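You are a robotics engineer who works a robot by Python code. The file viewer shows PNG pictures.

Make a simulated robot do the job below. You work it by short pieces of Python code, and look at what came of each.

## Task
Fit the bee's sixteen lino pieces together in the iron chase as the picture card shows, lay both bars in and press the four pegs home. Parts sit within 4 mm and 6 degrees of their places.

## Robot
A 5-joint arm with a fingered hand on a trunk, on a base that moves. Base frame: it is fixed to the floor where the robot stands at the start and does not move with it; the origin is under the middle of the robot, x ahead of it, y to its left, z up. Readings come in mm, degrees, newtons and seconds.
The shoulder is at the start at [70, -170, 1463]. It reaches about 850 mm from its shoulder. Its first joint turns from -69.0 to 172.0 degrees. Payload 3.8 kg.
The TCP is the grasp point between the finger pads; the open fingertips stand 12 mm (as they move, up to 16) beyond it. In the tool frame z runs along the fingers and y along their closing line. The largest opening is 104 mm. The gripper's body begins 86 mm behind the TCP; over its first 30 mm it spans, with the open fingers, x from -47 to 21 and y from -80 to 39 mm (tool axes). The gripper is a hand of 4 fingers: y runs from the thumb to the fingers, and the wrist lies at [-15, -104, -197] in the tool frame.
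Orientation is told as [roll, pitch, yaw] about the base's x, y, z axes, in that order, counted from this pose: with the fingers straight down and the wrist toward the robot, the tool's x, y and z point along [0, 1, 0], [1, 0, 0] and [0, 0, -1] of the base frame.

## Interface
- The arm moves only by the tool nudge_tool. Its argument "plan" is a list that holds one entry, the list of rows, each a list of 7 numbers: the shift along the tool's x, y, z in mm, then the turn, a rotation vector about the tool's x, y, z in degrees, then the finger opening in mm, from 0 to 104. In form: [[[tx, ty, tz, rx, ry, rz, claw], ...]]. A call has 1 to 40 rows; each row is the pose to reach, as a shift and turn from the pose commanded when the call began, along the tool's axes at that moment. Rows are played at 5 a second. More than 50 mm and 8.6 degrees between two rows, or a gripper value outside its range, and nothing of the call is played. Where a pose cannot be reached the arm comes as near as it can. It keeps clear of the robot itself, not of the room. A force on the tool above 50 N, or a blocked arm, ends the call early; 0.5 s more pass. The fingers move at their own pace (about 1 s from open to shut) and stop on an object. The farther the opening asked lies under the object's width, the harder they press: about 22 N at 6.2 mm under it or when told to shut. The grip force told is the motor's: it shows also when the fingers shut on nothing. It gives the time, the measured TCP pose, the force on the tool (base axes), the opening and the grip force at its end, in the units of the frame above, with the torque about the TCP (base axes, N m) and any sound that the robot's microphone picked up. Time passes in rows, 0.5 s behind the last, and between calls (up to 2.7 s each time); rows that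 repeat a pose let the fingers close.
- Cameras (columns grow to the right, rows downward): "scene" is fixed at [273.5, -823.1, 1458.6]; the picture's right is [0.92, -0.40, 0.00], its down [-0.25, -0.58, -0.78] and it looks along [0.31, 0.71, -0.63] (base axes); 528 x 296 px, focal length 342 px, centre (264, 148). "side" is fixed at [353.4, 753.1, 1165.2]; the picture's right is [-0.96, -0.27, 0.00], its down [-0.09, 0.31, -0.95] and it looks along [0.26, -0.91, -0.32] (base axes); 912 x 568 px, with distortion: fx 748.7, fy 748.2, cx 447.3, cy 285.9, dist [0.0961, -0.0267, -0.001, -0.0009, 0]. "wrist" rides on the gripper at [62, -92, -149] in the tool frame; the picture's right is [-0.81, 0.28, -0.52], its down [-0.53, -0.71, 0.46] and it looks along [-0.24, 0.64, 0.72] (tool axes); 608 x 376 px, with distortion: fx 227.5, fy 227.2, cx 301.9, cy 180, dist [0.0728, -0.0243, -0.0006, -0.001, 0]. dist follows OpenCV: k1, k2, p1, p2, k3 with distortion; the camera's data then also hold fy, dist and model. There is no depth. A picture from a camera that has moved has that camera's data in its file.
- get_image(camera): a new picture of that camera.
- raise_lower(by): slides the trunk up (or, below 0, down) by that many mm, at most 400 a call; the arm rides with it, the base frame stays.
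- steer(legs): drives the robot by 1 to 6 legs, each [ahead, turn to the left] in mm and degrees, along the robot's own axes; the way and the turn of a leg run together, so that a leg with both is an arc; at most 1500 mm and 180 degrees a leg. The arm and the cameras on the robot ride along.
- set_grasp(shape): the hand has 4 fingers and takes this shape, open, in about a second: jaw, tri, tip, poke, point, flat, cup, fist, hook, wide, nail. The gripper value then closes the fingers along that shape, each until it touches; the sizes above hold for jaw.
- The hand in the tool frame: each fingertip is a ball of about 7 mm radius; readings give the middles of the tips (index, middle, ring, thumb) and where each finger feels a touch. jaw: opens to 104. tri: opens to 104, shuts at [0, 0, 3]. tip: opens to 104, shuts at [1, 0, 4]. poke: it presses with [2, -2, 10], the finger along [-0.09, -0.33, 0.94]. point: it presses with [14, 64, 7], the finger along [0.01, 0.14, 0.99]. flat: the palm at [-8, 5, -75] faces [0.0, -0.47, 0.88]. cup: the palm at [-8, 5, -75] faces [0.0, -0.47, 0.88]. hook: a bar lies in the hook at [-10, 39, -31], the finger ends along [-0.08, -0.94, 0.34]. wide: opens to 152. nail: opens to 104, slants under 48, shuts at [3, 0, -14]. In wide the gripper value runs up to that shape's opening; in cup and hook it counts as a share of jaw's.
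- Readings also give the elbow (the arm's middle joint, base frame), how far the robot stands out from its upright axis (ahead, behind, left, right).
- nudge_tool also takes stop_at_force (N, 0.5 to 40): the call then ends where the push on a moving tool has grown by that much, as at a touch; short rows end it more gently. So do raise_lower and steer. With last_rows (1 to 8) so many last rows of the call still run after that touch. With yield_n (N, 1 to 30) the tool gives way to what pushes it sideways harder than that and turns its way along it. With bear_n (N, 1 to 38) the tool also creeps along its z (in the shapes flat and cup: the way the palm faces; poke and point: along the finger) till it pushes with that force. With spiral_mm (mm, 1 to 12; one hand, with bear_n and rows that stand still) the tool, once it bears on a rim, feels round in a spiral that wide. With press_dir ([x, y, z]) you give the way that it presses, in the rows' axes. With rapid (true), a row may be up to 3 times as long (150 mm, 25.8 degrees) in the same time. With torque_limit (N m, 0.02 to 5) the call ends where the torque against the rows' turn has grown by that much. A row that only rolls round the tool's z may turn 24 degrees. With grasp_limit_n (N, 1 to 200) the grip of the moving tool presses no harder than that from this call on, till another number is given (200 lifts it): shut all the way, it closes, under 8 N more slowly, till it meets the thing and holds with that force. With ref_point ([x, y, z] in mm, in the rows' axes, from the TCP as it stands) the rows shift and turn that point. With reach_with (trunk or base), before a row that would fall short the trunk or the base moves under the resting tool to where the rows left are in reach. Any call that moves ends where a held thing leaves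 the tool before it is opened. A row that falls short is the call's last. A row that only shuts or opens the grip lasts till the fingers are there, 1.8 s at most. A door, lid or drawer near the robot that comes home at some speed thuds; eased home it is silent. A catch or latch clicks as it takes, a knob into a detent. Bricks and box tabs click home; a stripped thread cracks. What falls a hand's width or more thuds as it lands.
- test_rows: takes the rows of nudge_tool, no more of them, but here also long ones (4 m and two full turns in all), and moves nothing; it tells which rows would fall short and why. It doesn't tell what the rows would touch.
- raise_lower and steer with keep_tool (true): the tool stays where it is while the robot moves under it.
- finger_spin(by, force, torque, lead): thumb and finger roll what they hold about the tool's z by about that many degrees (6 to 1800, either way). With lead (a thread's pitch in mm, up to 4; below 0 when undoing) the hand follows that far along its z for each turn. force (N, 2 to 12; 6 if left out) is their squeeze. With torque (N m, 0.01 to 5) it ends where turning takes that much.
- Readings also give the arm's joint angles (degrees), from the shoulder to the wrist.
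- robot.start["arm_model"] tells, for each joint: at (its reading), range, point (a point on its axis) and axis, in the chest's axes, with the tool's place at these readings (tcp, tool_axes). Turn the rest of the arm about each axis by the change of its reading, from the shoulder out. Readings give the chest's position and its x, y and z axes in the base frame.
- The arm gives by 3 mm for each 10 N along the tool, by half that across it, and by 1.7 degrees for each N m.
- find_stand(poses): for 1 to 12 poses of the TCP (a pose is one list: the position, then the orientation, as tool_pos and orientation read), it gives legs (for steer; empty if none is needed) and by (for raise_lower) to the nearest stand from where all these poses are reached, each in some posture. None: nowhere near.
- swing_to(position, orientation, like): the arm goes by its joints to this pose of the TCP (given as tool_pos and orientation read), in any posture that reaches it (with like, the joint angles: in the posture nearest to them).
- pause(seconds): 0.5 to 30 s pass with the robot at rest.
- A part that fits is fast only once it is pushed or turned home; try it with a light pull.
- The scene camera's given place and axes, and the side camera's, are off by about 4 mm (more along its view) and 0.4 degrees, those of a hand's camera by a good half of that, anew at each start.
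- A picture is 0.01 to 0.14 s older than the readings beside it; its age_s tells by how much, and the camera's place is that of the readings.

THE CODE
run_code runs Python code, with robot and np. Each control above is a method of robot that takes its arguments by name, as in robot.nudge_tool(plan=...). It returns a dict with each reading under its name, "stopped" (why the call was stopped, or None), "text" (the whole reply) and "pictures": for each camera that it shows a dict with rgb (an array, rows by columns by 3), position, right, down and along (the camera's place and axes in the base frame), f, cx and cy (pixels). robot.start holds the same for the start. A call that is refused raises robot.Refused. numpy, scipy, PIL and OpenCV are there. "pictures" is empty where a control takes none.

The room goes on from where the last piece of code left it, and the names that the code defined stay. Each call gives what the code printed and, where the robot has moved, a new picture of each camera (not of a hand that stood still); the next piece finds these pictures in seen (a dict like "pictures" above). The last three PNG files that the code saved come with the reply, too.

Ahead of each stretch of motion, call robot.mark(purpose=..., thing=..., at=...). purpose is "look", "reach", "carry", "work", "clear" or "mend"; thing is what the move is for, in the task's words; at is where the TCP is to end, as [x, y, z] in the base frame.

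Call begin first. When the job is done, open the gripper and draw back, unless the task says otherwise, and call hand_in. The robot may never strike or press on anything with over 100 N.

Request:
begin()

```text
The code runs in /workdir/runs/start0.
t: 0.0
tool_pos: [278.1, -388.1, 965.8]
orientation: [0.1, 0.1, 0.0]
wrist_force: [0.8, -0.2, 0.2]
torque: [0.01, 0.03, 0.01]
gripper_width: 103.5
finger_force: 0.0
shape: jaw
fingertips: [[5.3, 58.6, 2.5], [-10.4, 59.0, 3.4], [-27.9, 58.9, 0.1], [-0.2, -58.8, 2.7]]
joint angles: [-53.0, 67.3, 0.0, 113.6, 0.0, -23.6, 67.3]
elbow: [-17.9, -481.9, 1358.5]
trunk travel left (down, up): [-915.0, 25.0]
robot x, y, heading: [2.6, 0.5, -0.1]
stands out: [354.0, 272.0, 309.0, 558.0]
chest position: [-1.4, 0.5, 1462.0]
chest axes: [[1.0, 0.0, 0.0], [0.0, 1.0, 0.0003], [0.0, -0.0003, 1.0]]
at 0 s; pictures: scene, wrist, side
```

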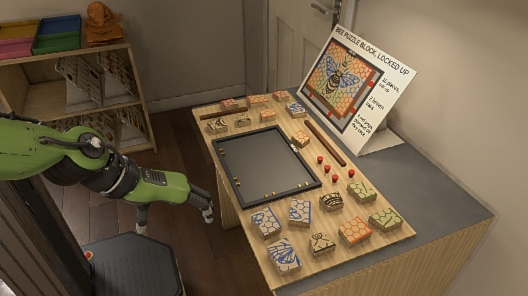

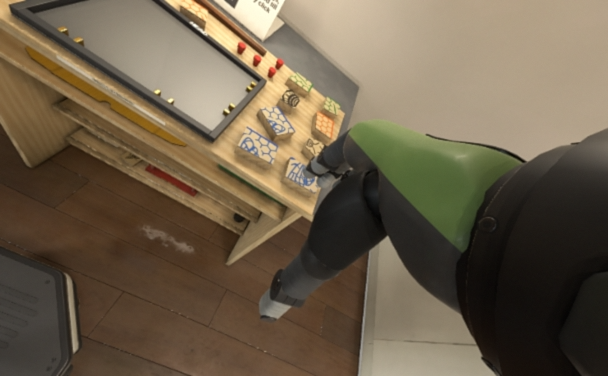

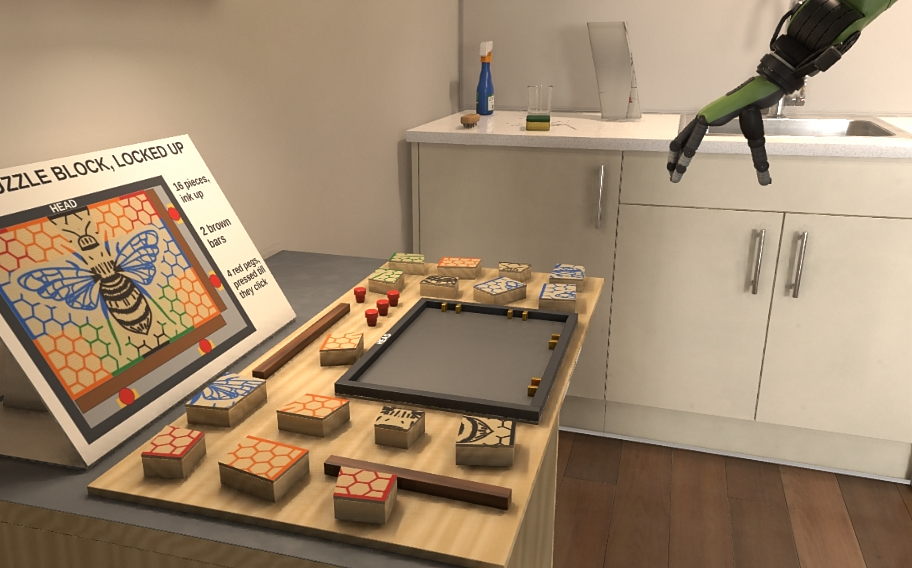

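```python
import numpy as np, cv2, os
from PIL import Image
S=robot.start
print(S.keys())
for k,v in S.items():
    if k not in('pictures','text'): print(k,v)
for c,p in S['pictures'].items():
    print(c,{k:v for k,v in p.items() if k!='rgb'},p['rgb'].shape)
print(os.getcwd(),os.listdir('.'))
def up(img,box,s,name):
    x0,y0,x1,y1=box
    a=cv2.resize(np.ascontiguousarray(img[y0:y1,x0:x1]),None,fx=s,fy=s,interpolation=cv2.INTER_CUBIC)
    Image.fromarray(a).save(name)
P0=S['pictures']
up(P0['side']['rgb'],(0,120,310,480),4,'a.png')
up(P0['scene']['rgb'],(180,10,440,296),5,'b.png')
up(P0['side']['rgb'],(70,230,620,568),3,'c.png')
```

```text
dict_keys(['stopped', 'text', 't', 'tool_pos', 'orientation', 'wrist_force', 'torque', 'gripper_width', 'finger_force', 'shape', 'fingertips', 'joint angles', 'elbow', 'trunk travel left (down, up)', 'robot x, y, heading', 'stands out', 'chest position', 'chest axes', 'pictures', 'arm_model'])
stopped None
t 0.0
tool_pos [278.1, -388.1, 965.8]
orientation [0.1, 0.1, 0.0]
wrist_force [0.8, -0.2, 0.2]
torque [0.01, 0.03, 0.01]
gripper_width 103.5
finger_force 0.0
shape jaw
fingertips [[5.3, 58.6, 2.5], [-10.4, 59.0, 3.4], [-27.9, 58.9, 0.1], [-0.2, -58.8, 2.7]]
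joint angles [-53.0, 67.3, 0.0, 113.6, 0.0, -23.6, 67.3]
elbow [-17.9, -481.9, 1358.5]
trunk travel left (down, up) [-915.0, 25.0]
robot x, y, heading [2.6, 0.5, -0.1]
stands out [354.0, 272.0, 309.0, 558.0]
chest position [-1.4, 0.5, 1462.0]
chest axes [[1.0, 0.0, 0.0], [0.0, 1.0, 0.0003], [0.0, -0.0003, 1.0]]
arm_model {'at': [-53.0, 67.3, 0.0, 113.56, 0.0, -23.57, 67.3], 'range': [[-66.0, 170.0], [-23.0, 147.0], [0.0, 0.0], [2.0, 144.0], [0.0, 0.0], [-115.0, 115.0], [-172.0, 172.0]], 'point': [[70.0, -100.0, 0.1], [70.0, -169.2, 0.1], [38.6, -263.2, -23.5], [-16.8, -482.4, -102.3], [43.1, -474.1, -176.1], [173.2, -403.0, -299.3], [206.3, -403.0, -343.3]], 'axis': [[0.0, -1.0, 0.0003], [-0.6018, 0.0002, 0.7987], [0.0, 0.0, 0.0], [0.7368, -0.3858, 0.5553], [0.0, 0.0, 0.0], [0.7368, -0.3858, 0.5553], [0.6018, -0.0003, -0.7987]], 'slides': [False, False, False, False, False, False, False], 'tcp': [277.7, -388.1, -496.6], 'tool_axes': [[0.0001, 1.0, -0.0003], [1.0, -0.0001, -0.0001], [-0.0001, -0.0003, -1.0]]}
scene {'position': array([ 273.5, -823.1, 1458.6]), 'right': array([ 0.9183, -0.3958,  0.    ]), 'down': array([-0.2501, -0.5802, -0.7751]), 'along': array([ 0.3068,  0.7118, -0.6318]), 'f': 341.5, 'cx': 264.0, 'cy': 148.0, 'age_s': 0.108} (296, 528, 3)
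wrist {'position': array([ 185.3, -327.6, 1115.3]), 'right': array([ 0.2748, -0.8108,  0.517 ]), 'down': array([-0.7129, -0.5326, -0.4563]), 'along': array([ 0.6453, -0.2431, -0.7243]), 'f': 227.5, 'cx': 301.9, 'cy': 180.0, 'fy': 227.2, 'dist': array([ 0.0728, -0.0243, -0.0006, -0.001 ,  0.    ]), 'model': 'radial', 'age_s': 0.042} (376, 608, 3)
side {'position': array([ 353.4,  753.1, 1165.2]), 'right': array([-0.9623, -0.2722,  0.    ]), 'down': array([-0.0875,  0.3094, -0.9469]), 'along': array([ 0.2577, -0.9112, -0.3216]), 'f': 748.7, 'cx': 447.3, 'cy': 285.9, 'fy': 748.2, 'dist': array([ 0.0961, -0.0267, -0.001 , -0.0009,  0.    ]), 'model': 'radial', 'age_s': 0.07} (568, 912, 3)
/workdir/runs/start0 ['now.json', '.link', '.new', '.mark', '.shown', 'printed.txt', 'pics']
at 0 s; pictures: a.png, b.png, c.png
```

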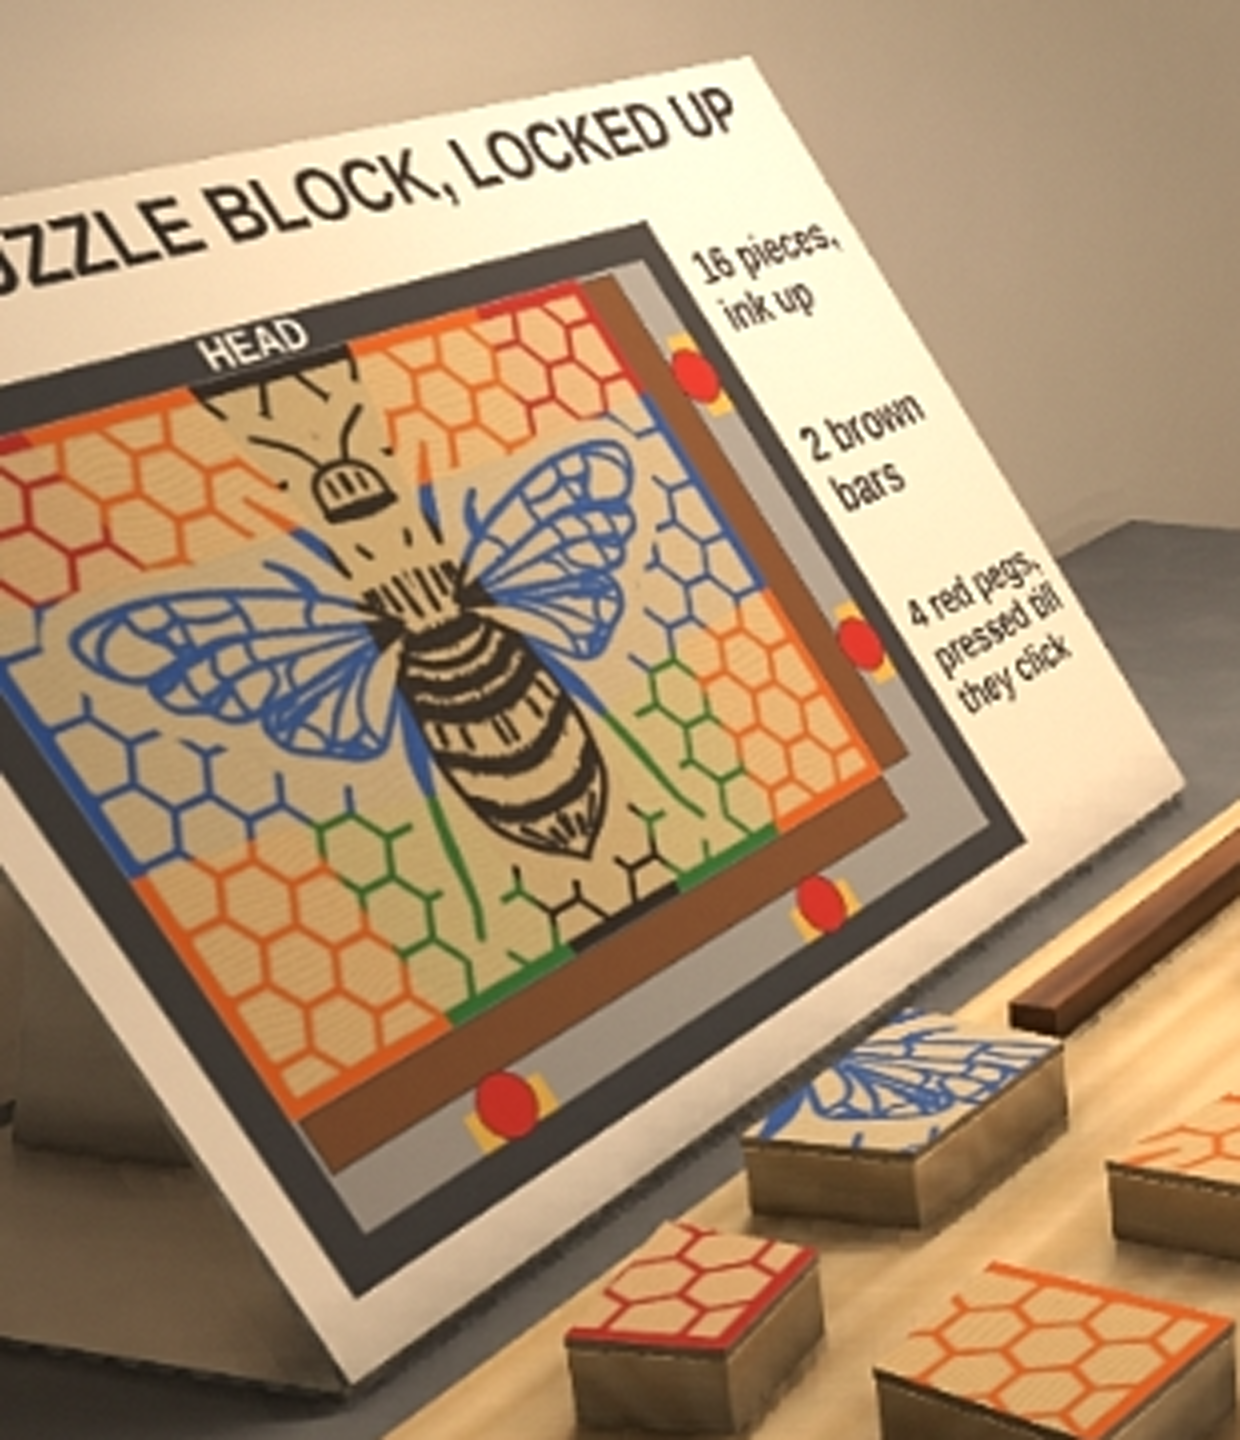

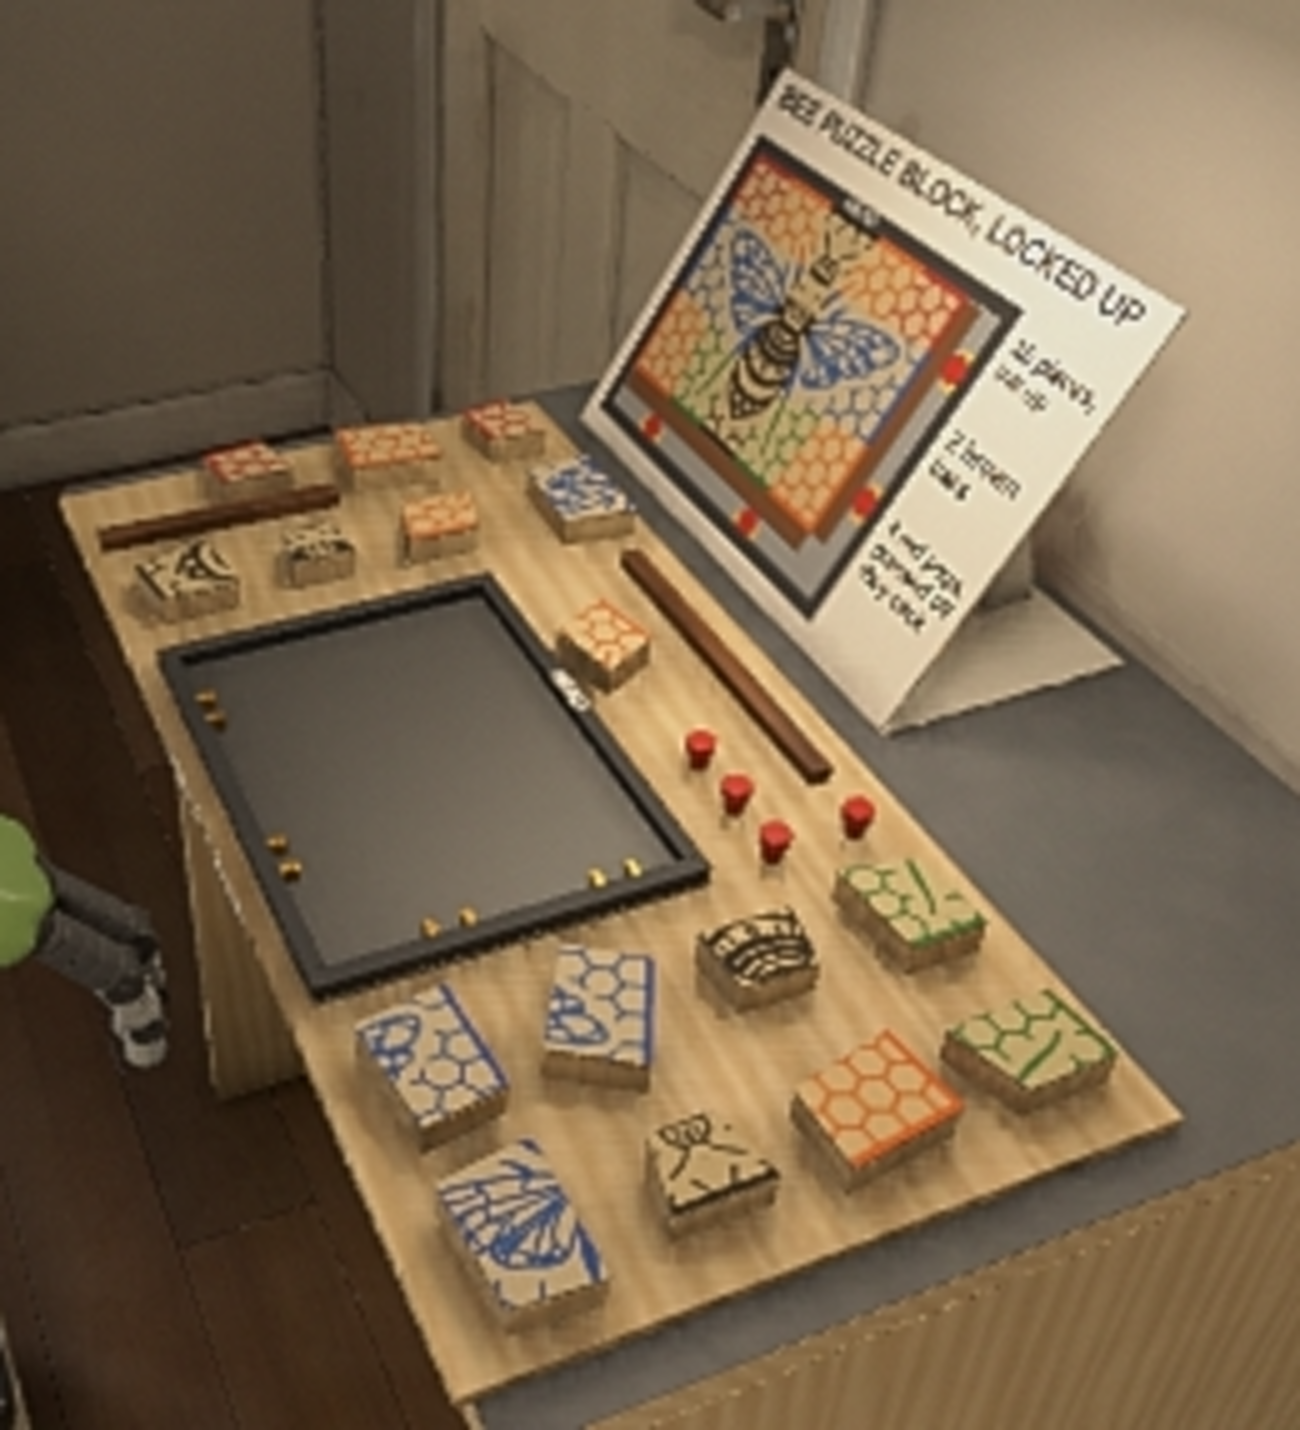

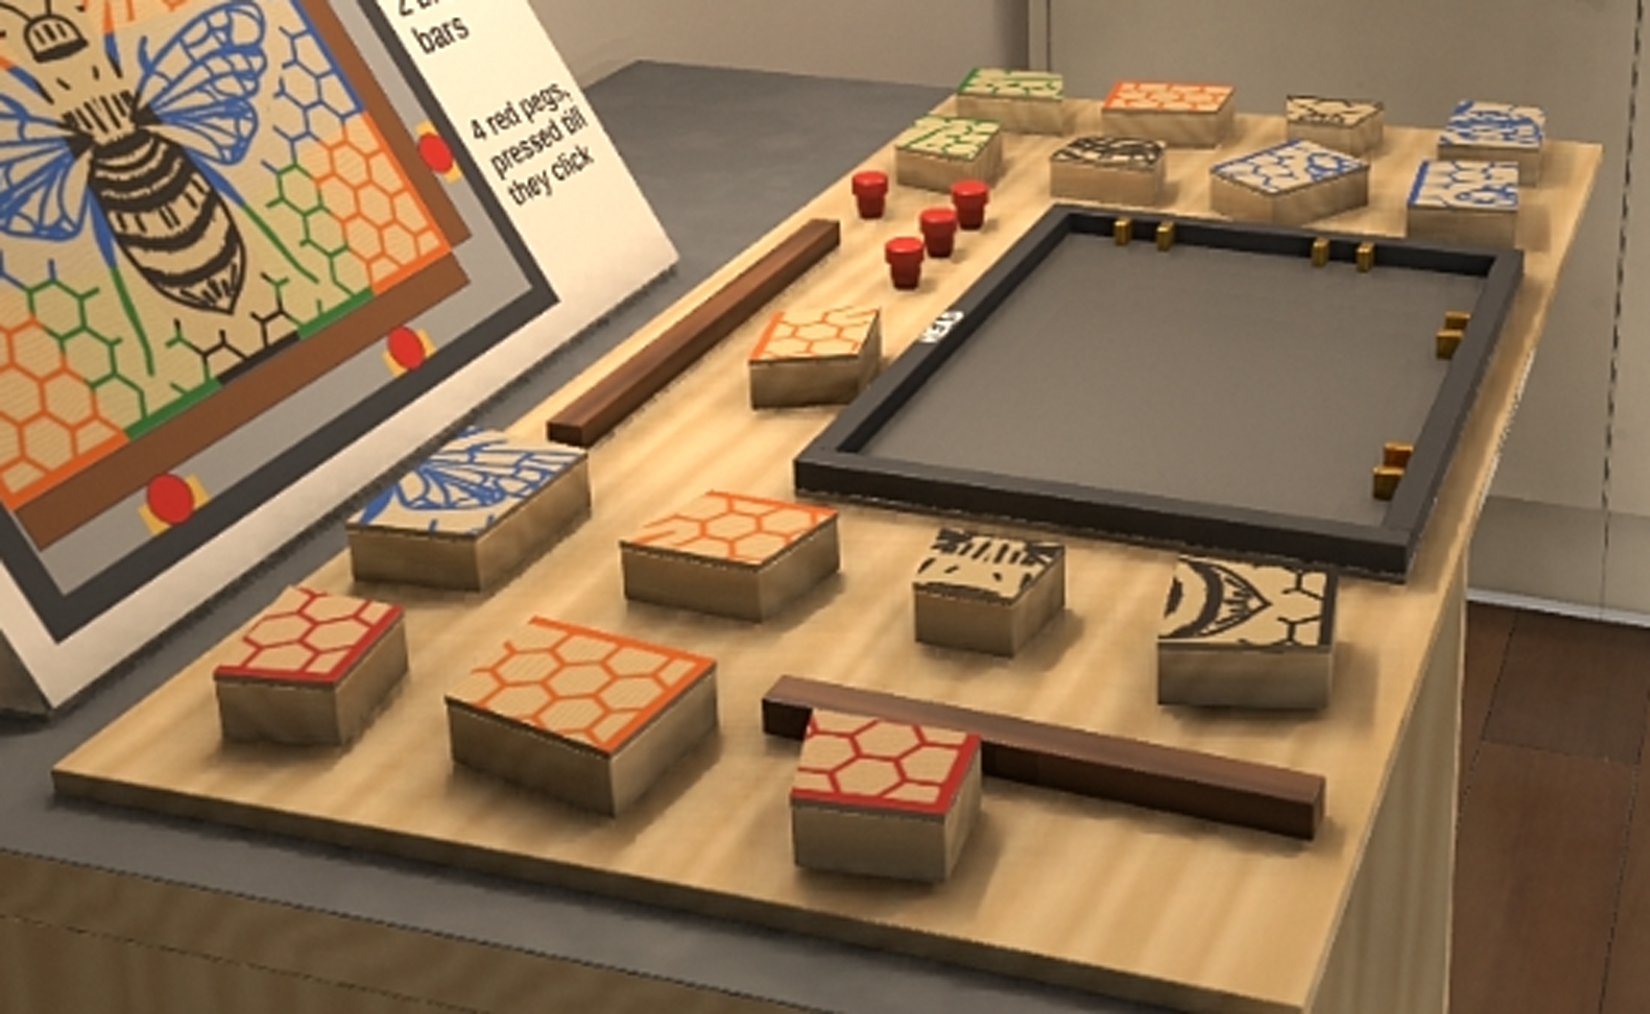

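```python
from scipy.spatial.transform import Rotation as Rot
from scipy.optimize import least_squares
class Cam:
    def __init__(s,p):
        s.C=np.array(p['position'],float)
        R=np.array([p['right'],p['down'],p['along']],float)
        u,_,vt=np.linalg.svd(R); s.R=u@vt
        s.fx=p['f']; s.fy=p.get('fy',p['f']); s.cx=p['cx']; s.cy=p['cy']
        s.d=np.array(p.get('dist',np.zeros(5)),float); s.img=p['rgb']
    def copy(s):
        import copy; return copy.copy(s)
    def proj(s,X):
        X=np.asarray(X,float); Y=(X-s.C)@s.R.T
        x=Y[...,0]/Y[...,2]; y=Y[...,1]/Y[...,2]
        k1,k2,p1,p2,k3=s.d; r2=x*x+y*y; g=1+k1*r2+k2*r2**2+k3*r2**3
        xd=x*g+2*p1*x*y+p2*(r2+2*x*x); yd=y*g+p1*(r2+2*y*y)+2*p2*x*y
        return np.stack([xd*s.fx+s.cx,yd*s.fy+s.cy],-1)
    def ray(s,uv):
        uv=np.asarray(uv,float); xd=(uv[...,0]-s.cx)/s.fx; yd=(uv[...,1]-s.cy)/s.fy
        x,y=xd.copy(),yd.copy(); k1,k2,p1,p2,k3=s.d
        for i in range(40):
            r2=x*x+y*y; g=1+k1*r2+k2*r2**2+k3*r2**3
            x=(xd-2*p1*x*y-p2*(r2+2*x*x))/g; y=(yd-p1*(r2+2*y*y)-2*p2*x*y)/g
        v=np.stack([x,y,np.ones_like(x)],-1)@s.R
        return v/np.linalg.norm(v,axis=-1,keepdims=True)
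    def onz(s,uv,z):
        v=s.ray(uv); t=(z-s.C[2])/v[...,2]; return s.C+v*np.asarray(t)[...,None]
def tri(obs):
    A=np.zeros((3,3));b=np.zeros(3)
    for c,uv in obs:
        v=c.ray(uv); M=np.eye(3)-np.outer(v,v); A+=M; b+=M@c.C
    X=np.linalg.solve(A,b); return X,[np.round(c.proj(X)-uv,1) for c,uv in obs]
c0={k:Cam(v) for k,v in P0.items()}
sc=lambda x,y:((x+.5)/5-.5+180,(y+.5)/5-.5+10)
sd=lambda x,y:((x+.5)/3-.5+70,(y+.5)/3-.5+230)
pts={'chase far-left':(sc(490,574),sd(796,460)),'chase near-left':(sc(160,652),sd(1407,547)),'chase near-right':(sc(313,986),sd(1523,251)),'chase far-right':(sc(709,868),sd(1056,204)),
'board near-left':(sc(60,494),sd(1305,1006)),'board far-left':(sc(530,400),sd(52,770)),'board near-right':(sc(452,1398),sd(1602,144)),'board far-right':(sc(1184,1115),sd(947,95))}
np.set_printoptions(suppress=True,precision=2,linewidth=200)
for k,(a,b) in pts.items(): print(k,tri([(c0['scene'],a),(c0['side'],b)]))
r=robot.get_image(camera='side'); print(r.keys()); 
a=r['pictures']['side']['rgb'].astype(float); print(np.std(a-P0['side']['rgb']), r.get('t'))
up(P0['wrist']['rgb'],(0,0,380,220),4,'a.png')
```

```text
chase far-left (array([692.41,  35.48, 782.75]), [array([-0.5,  0.5]), array([-1.6, -1.2])])
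chase near-left (array([458.1 ,  41.13, 782.86]), [array([-1.2,  0.6]), array([-3.9, -1.5])])
chase near-right (array([ 450.79, -262.23,  784.14]), [array([-1.2,  0.6]), array([-2.3, -0.8])])
chase far-right (array([ 684.47, -268.39,  783.08]), [array([-0.5,  0.5]), array([-1. , -0.7])])
board near-left (array([447.84, 270.7 , 770.69]), [array([-1.2,  0.5]), array([-5.6, -2.3])])
board far-left (array([834.83, 261.5 , 768.22]), [array([-0.3,  0.4]), array([-1.6, -1.4])])
board near-right (array([ 430.21, -486.39,  768.51]), [array([-1. ,  0.5]), array([-1.3, -0.4])])
board far-right (array([ 825.45, -492.82,  762.92]), [array([-0.2,  0.2]), array([-0.3, -0.2])])
dict_keys(['stopped', 'text', 'taken', 'pictures'])
1.6105144386755468 None
at 0 s; pictures: a.png
```

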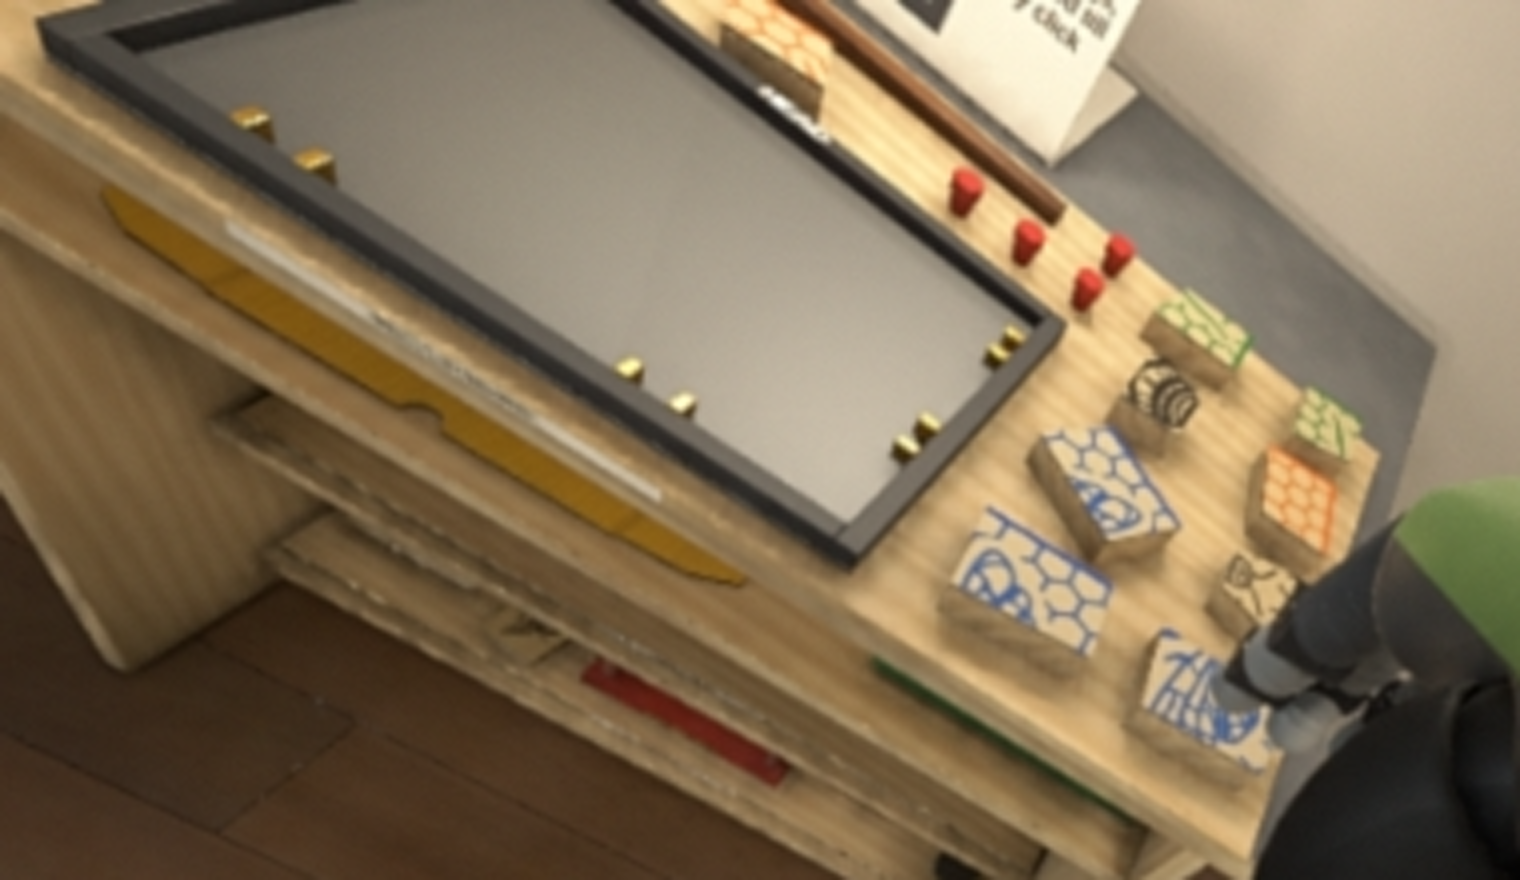

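```python
def avg(cam,n=6):
    L=[robot.get_image(camera=cam)['pictures'][cam] for i in range(n)]
    p=dict(L[-1]); p['rgb']=np.clip(np.mean([l['rgb'].astype(float) for l in L],0)+.5,0,255).astype(np.uint8); return p
A0={k:avg(k,10) for k in('scene','side','wrist')}
c0={k:Cam(v) for k,v in A0.items()}
def ortho(c,x0,x1,y0,y1,z,s):
    # picture: up=+x, right=-y
    xs=x1-(np.arange(int((x1-x0)*s))+.5)/s; ys=y1-(np.arange(int((y1-y0)*s))+.5)/s
    X=np.stack(np.broadcast_arrays(xs[:,None],ys[None,:],z),-1)
    uv=c.proj(X).astype(np.float32)
    Y=(X-c.C)@c.R.T; bad=(Y[...,2]<=0)|(np.hypot(Y[...,0],Y[...,1])>1.75*Y[...,2]); uv[bad]=-10
    return cv2.remap(c.img,uv[...,0],uv[...,1],cv2.INTER_CUBIC)
def grid(im,x0,x1,y0,y1,s,step=50):
    im=im.copy()
    for x in np.arange(np.ceil(x0/step)*step,x1,step):
        r=int((x1-x)*s); cv2.line(im,(0,r),(12,r),(255,255,255),1); cv2.putText(im,str(int(x)),(14,r+4),0,.45,(255,255,255),1)
    for y in np.arange(np.ceil(y0/step)*step,y1,step):
        q=int((y1-y)*s); cv2.line(im,(q,0),(q,12),(255,255,255),1); cv2.putText(im,str(int(y)),(q-14,26),0,.45,(255,255,255),1)
    return im
for n,k in(('a','scene'),('b','side')):
    Image.fromarray(grid(ortho(c0[k],400,860,-520,300,791,2),400,860,-520,300,2)).save(n+'.png')
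sa=lambda x,y:((x+.5)/4-.5,(y+.5)/4-.5+120)
cp={'TR':(sc(1021,309),sa(646,221)),'BR':(sc(811,620),sa(1027,840)),'BL':(sc(603,410),sa(357,1300))}
CP={}
for k,(a,b) in cp.items(): 
    CP[k],e=tri([(c0['scene'],a),(c0['side'],b)]); print(k,CP[k],e)
u=CP['BR']-CP['BL']; v=CP['TR']-CP['BR']; print(np.linalg.norm(u),np.linalg.norm(v),u@v/np.linalg.norm(u)/np.linalg.norm(v))
```

```text
TR [982.25 -95.39 983.74] [array([-0.1,  0.3]), array([-0.4, -0.6])]
BR [865.78 -94.06 780.15] [array([-0.6,  0.7]), array([-1.6, -1.5])]
BL [873.98 211.13 776.47] [array([-0.3,  0.4]), array([-1.5, -1.4])]
305.3299091827486 234.54738018300563 0.0028070892693556173
at 0 s; pictures: a.png, b.png
```

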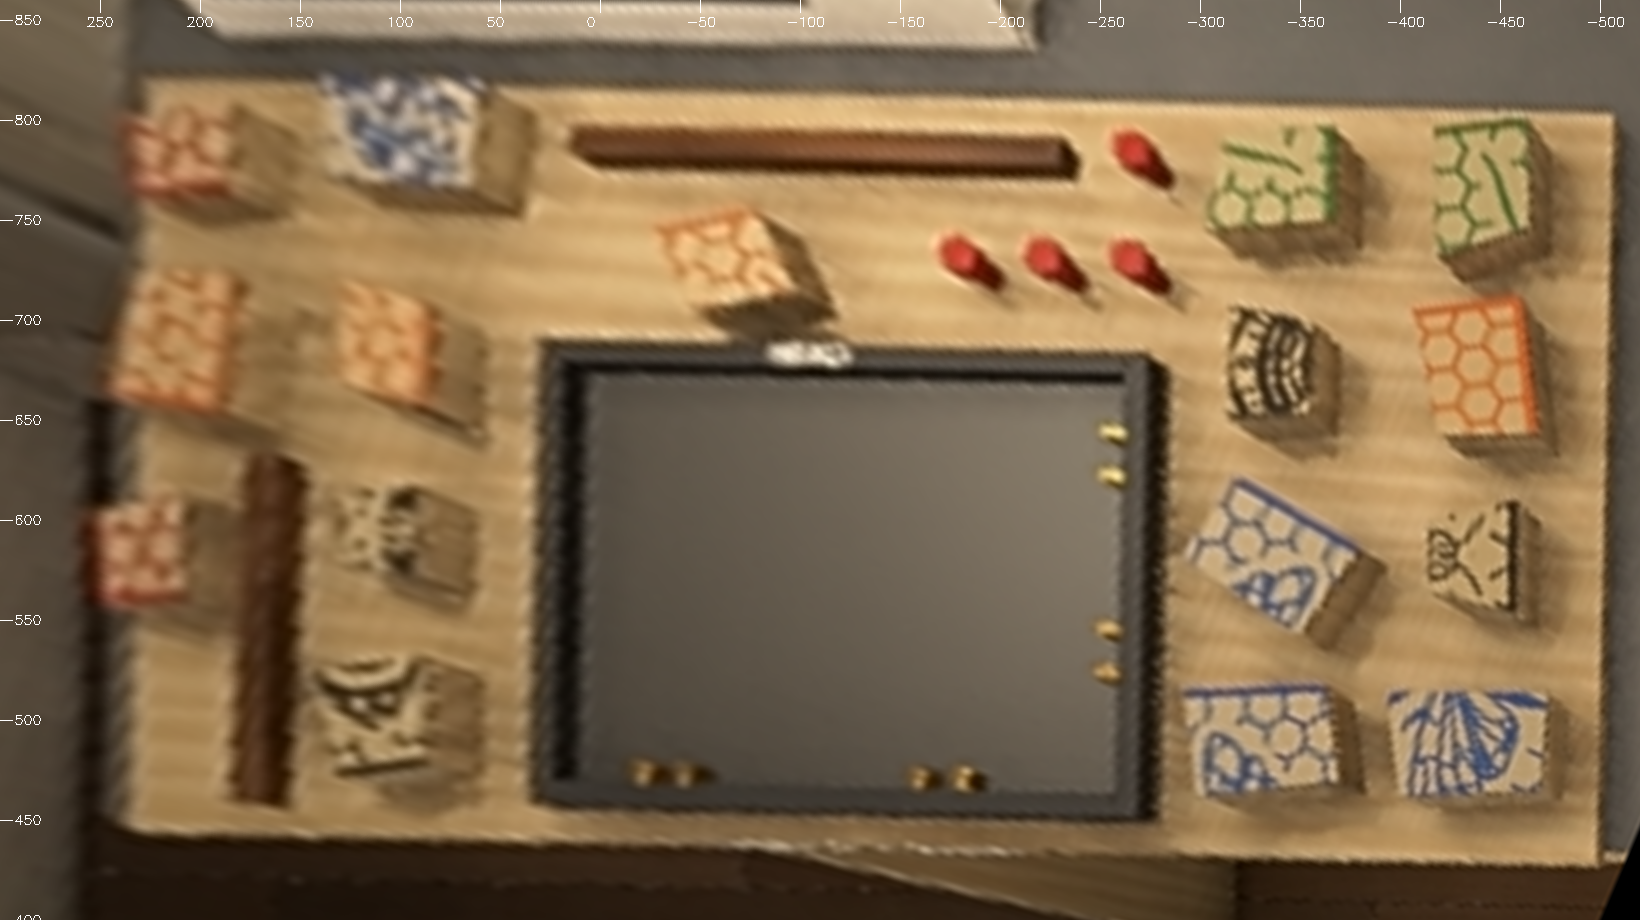

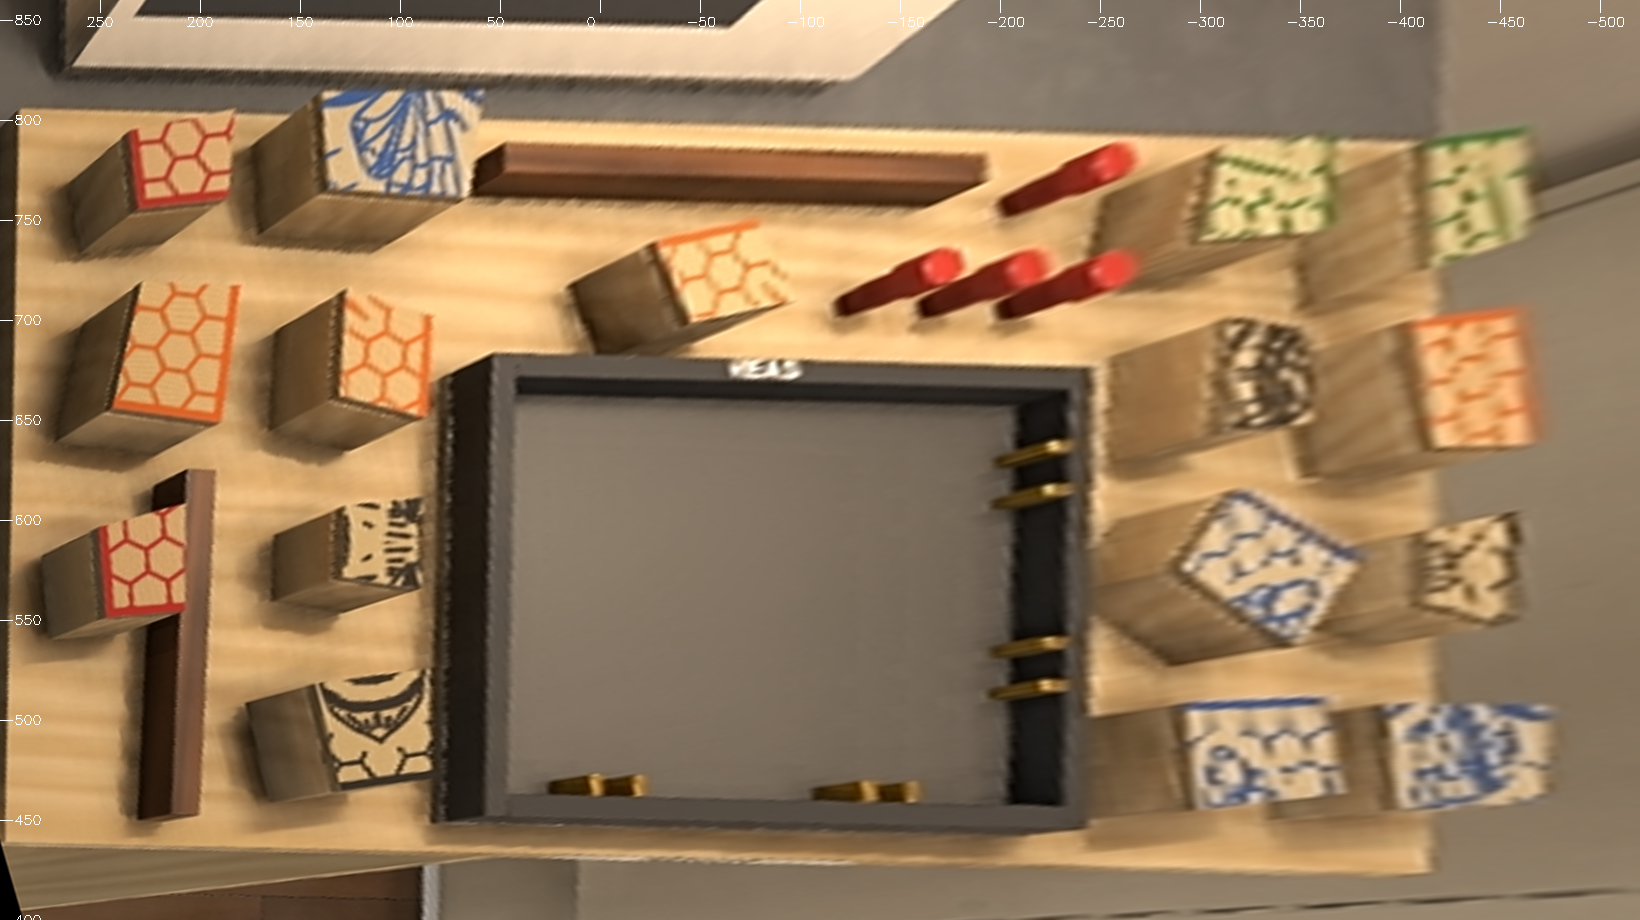

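```python
def cardrect(c,s=4):
    eu=(CP['BR']-CP['BL']); W=np.linalg.norm(eu); eu/=W
    ev=(CP['BR']-CP['TR']); H=np.linalg.norm(ev); ev/=H
    O=CP['BL']-ev*H
    us=(np.arange(int(330*s))+.5)/s-10; vs=(np.arange(int(255*s))+.5)/s-10
    X=O+us[None,:,None]*eu+vs[:,None,None]*ev
    uv=c.proj(X).astype(np.float32)
    return cv2.remap(c.img,uv[...,0],uv[...,1],cv2.INTER_LANCZOS4)
Image.fromarray(cardrect(c0['side'])).save('a.png');Image.fromarray(cardrect(c0['scene'])).save('b.png')
```

```text
at 0 s; pictures: a.png, b.png
```

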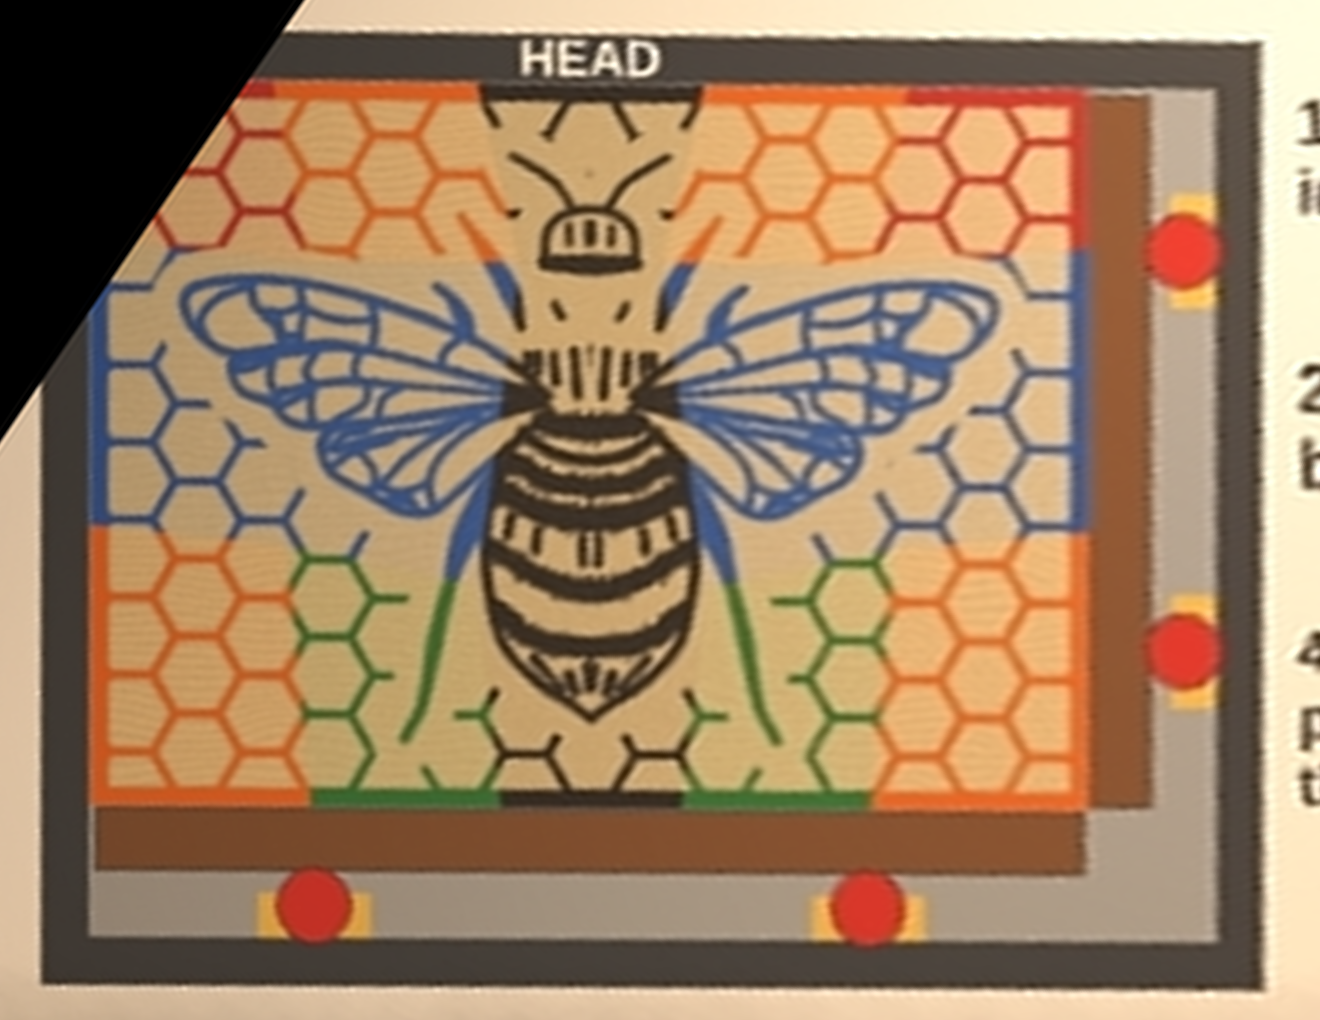

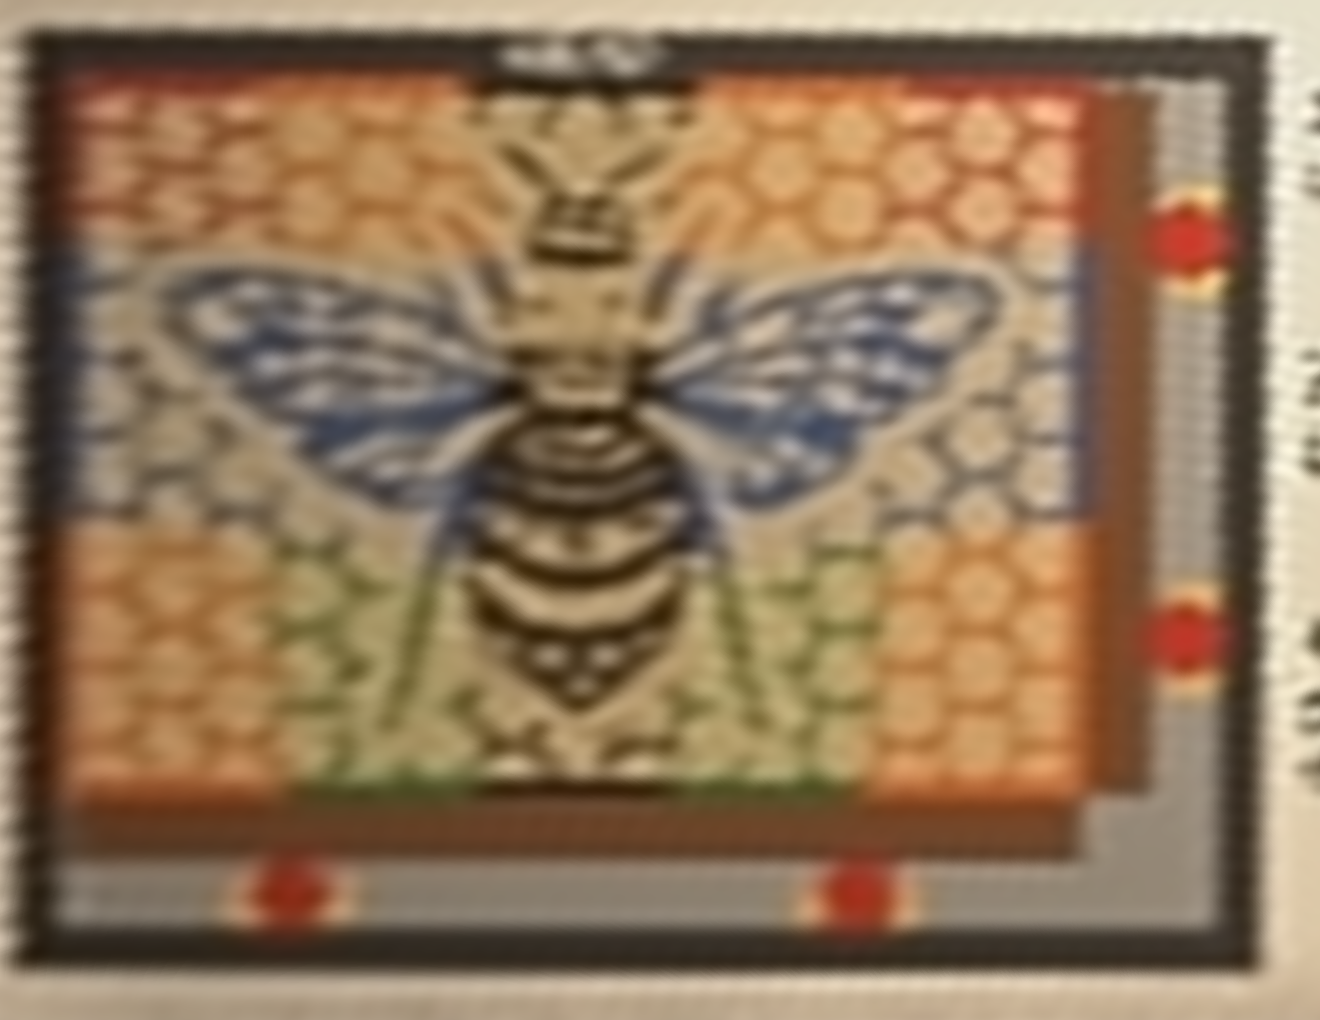

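```python
AM=S['arm_model']; JI=[0,1,3,5,6]
Q0=np.array(AM['at'])[JI]; JP=np.array(AM['point'])[JI]; JA=np.array(AM['axis'])[JI]; JA/=np.linalg.norm(JA,axis=1)[:,None]
JR=np.array(AM['range'])[JI]; TCP0=np.array(AM['tcp']); RT0=np.array(AM['tool_axes']).T
RB=np.array([[0,1,0],[1,0,0],[0,0,-1.]]).T
def rodr(a,t):
    K=np.array([[0,-a[2],a[1]],[a[2],0,-a[0]],[-a[1],a[0],0]]); return np.eye(3)+np.sin(t)*K+(1-np.cos(t))*K@K
def Rz(d): return rodr([0,0,1],np.radians(d))
def Rori(o): return Rot.from_euler('xyz',o,degrees=True).as_matrix()@RB
def ori(R): return Rot.from_matrix(R@RB.T).as_euler('xyz',degrees=True)
def fk(q,h=1462.,base=(0,0,0),full=False):
    R=Rz(base[2]); t=np.array([base[0],base[1],h])+R@np.array([-4.0,0,0]); ps=[];ax=[]
    for i in range(5):
        ps.append(R@JP[i]+t); ax.append(R@JA[i])
        Ri=rodr(JA[i],np.radians(q[i]-Q0[i])); t=t+R@(JP[i]-Ri@JP[i]); R=R@Ri
    p=R@TCP0+t; Rt=R@RT0
    return (p,Rt,np.array(ps),np.array(ax)) if full else (p,Rt)
def ik(p,R,x0,base=(2.6,.5,-.1),it=60,lim=True):
    x=np.array(x0,float); lo=np.r_[JR[:,0],547]; hi=np.r_[JR[:,1],1487]
    for i in range(it):
        pp,RR,ps,ax=fk(x[:5],x[5],base,True)
        e=np.r_[p-pp,200*Rot.from_matrix(R@RR.T).as_rotvec()]
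        if np.linalg.norm(e)<.02: break
        J=np.zeros((6,6)); J[:3,:5]=np.cross(ax,pp-ps).T*np.pi/180; J[3:,:5]=200*ax.T*np.pi/180; J[2,5]=5
        dx=np.linalg.solve(J.T@J+1e-3*np.eye(6),J.T@e); m=np.abs(dx).max()
        if m>20: dx*=20/m
        dx[5]*=5; x=x+dx
        if lim: x=np.clip(x,lo,hi)
    return x,np.linalg.norm(e)
print(fk(Q0,base=(2.6,.5,-.1)))
rng=np.random.default_rng(0)
def allik(p,R,base=(2.6,.5,-.1),n=25):
    out=[]
    for i in range(n):
        x,e=ik(p,R,np.r_[rng.uniform(JR[:,0],JR[:,1]),rng.uniform(900,1480)],base,it=40)
        if e<.1 and not any(np.abs(x-o).max()<2 for o in out): out.append(x)
    return out
for p in([570,-100,790],[700,150,790],[600,-400,790]):
    print(p)
    for yaw in range(-180,180,20):
        print('  ',yaw,[np.round(o).astype(int).tolist() for o in allik(np.array(p,float),Rori([0,0,yaw]),n=14)])
```

```text
(array([ 275.62, -388.08,  965.4 ]), array([[ 0.,  1., -0.],
       [ 1., -0., -0.],
       [-0., -0., -1.]]))
[570, -100, 790]
   -180 []
   -160 []
   -140 []
   -120 []
   -100 []
   -80 []
   -60 []
   -40 []
   -20 []
   0 []
   20 []
   40 []
   60 []
   80 []
   100 []
   120 []
   140 []
   160 []
[700, 150, 790]
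   -180 []
   -160 []
   -140 []
   -120 []
   -100 []
   -80 []
   -60 []
   -40 []
   -20 []
   0 []
   20 []
   40 []
   60 []
   80 []
   100 []
   120 []
   140 []
   160 []
[600, -400, 790]
   -180 []
   -160 []
   -140 []
   -120 []
   -100 []
   -80 []
   -60 []
   -40 [[25, 23, 73, -69, 36, 1238]]
   -20 []
   0 [[127, 23, 10, -100, -23, 602]]
   20 [[-41, 139, 78, 31, 124, 936]]
   40 []
   60 []
   80 []
   100 []
   120 []
   140 []
   160 []
at 0 s; pictures: none, as the robot has not moved
```

```python
# analytic description, robot frame (origin under the robot's middle)
SH=JP[1]+np.array([-4.,0,0]); SH[2]=0
a1_0=JA[1]; a3_0=JA[2]; a6_0=JA[4]
W_t=RT0.T@(JP[3]-TCP0); A6_t=RT0.T@a6_0; print(W_t,A6_t)
def Rax(a,t):
    t=np.asarray(t,float); K=np.array([[0,-a[2],a[1]],[a[2],0,-a[0]],[-a[1],a[0],0]])
    return np.eye(3)+np.sin(t)[...,None,None]*K+(1-np.cos(t))[...,None,None]*(K@K)
# zero posture vectors
p0,R0_,ps0,ax0=fk([0,0,0,0,0],0,(0,0,0),True); print(p0,R0_,ps0,ax0,sep='\n')
for q in ([20,10,80,-60,0],[60,10,60,-80,0]):
    p,R=fk(q,1300); print(p,ori(R))
for yaw in (0,45,90,-45,-90):
    try: print(yaw,robot.find_stand(poses=[[570,-110,790,0,0,yaw]])['text'])
    except Exception as e: print(yaw,e)
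up(A0['scene']['rgb'],(0,100,260,296),5,'a.png')
```

```text
[ -14.97 -104.52 -197.29] [-0.   0.6  0.8]
[  30.73 -154.39 -843.25]
[[ 0.   0.8 -0.6]
 [ 1.  -0.  -0. ]
 [-0.  -0.6 -0.8]]
[[  66.   -100.      0.1 ]
 [  66.02 -169.2     0.11]
 [  95.61 -169.3  -339.36]
 [  65.95 -169.34 -622.79]
 [  65.95 -169.31 -677.85]]
[[ 0. -1.  0.]
 [-1. -0.  0.]
 [ 0. -1.  0.]
 [ 0. -1.  0.]
 [ 0. -0. -1.]]
[ 606.53 -265.15  826.4 ] [-9.42 -3.24 -2.91]
[ 742.85 -276.34 1084.59] [-5.   -3.37 -8.39]
0 legs: [[75.0, 0.0], [0.0, 15.0]]
by: -200.0
45 legs: [[0.0, -90.0], [-75.0, 0.0], [0.0, 105.0]]
by: -400.0
90 legs: [[0.0, 26.6], [167.7, 0.0], [0.0, -11.6]]
by: -300.0
-45 legs: [[0.0, -90.0], [-75.0, 0.0], [0.0, 120.0]]
by: -200.0
-90 legs: [[0.0, 56.3], [270.4, 0.0], [0.0, -41.3]]
by: -200.0
at 0 s; pictures: scene, wrist, side, a.png
```

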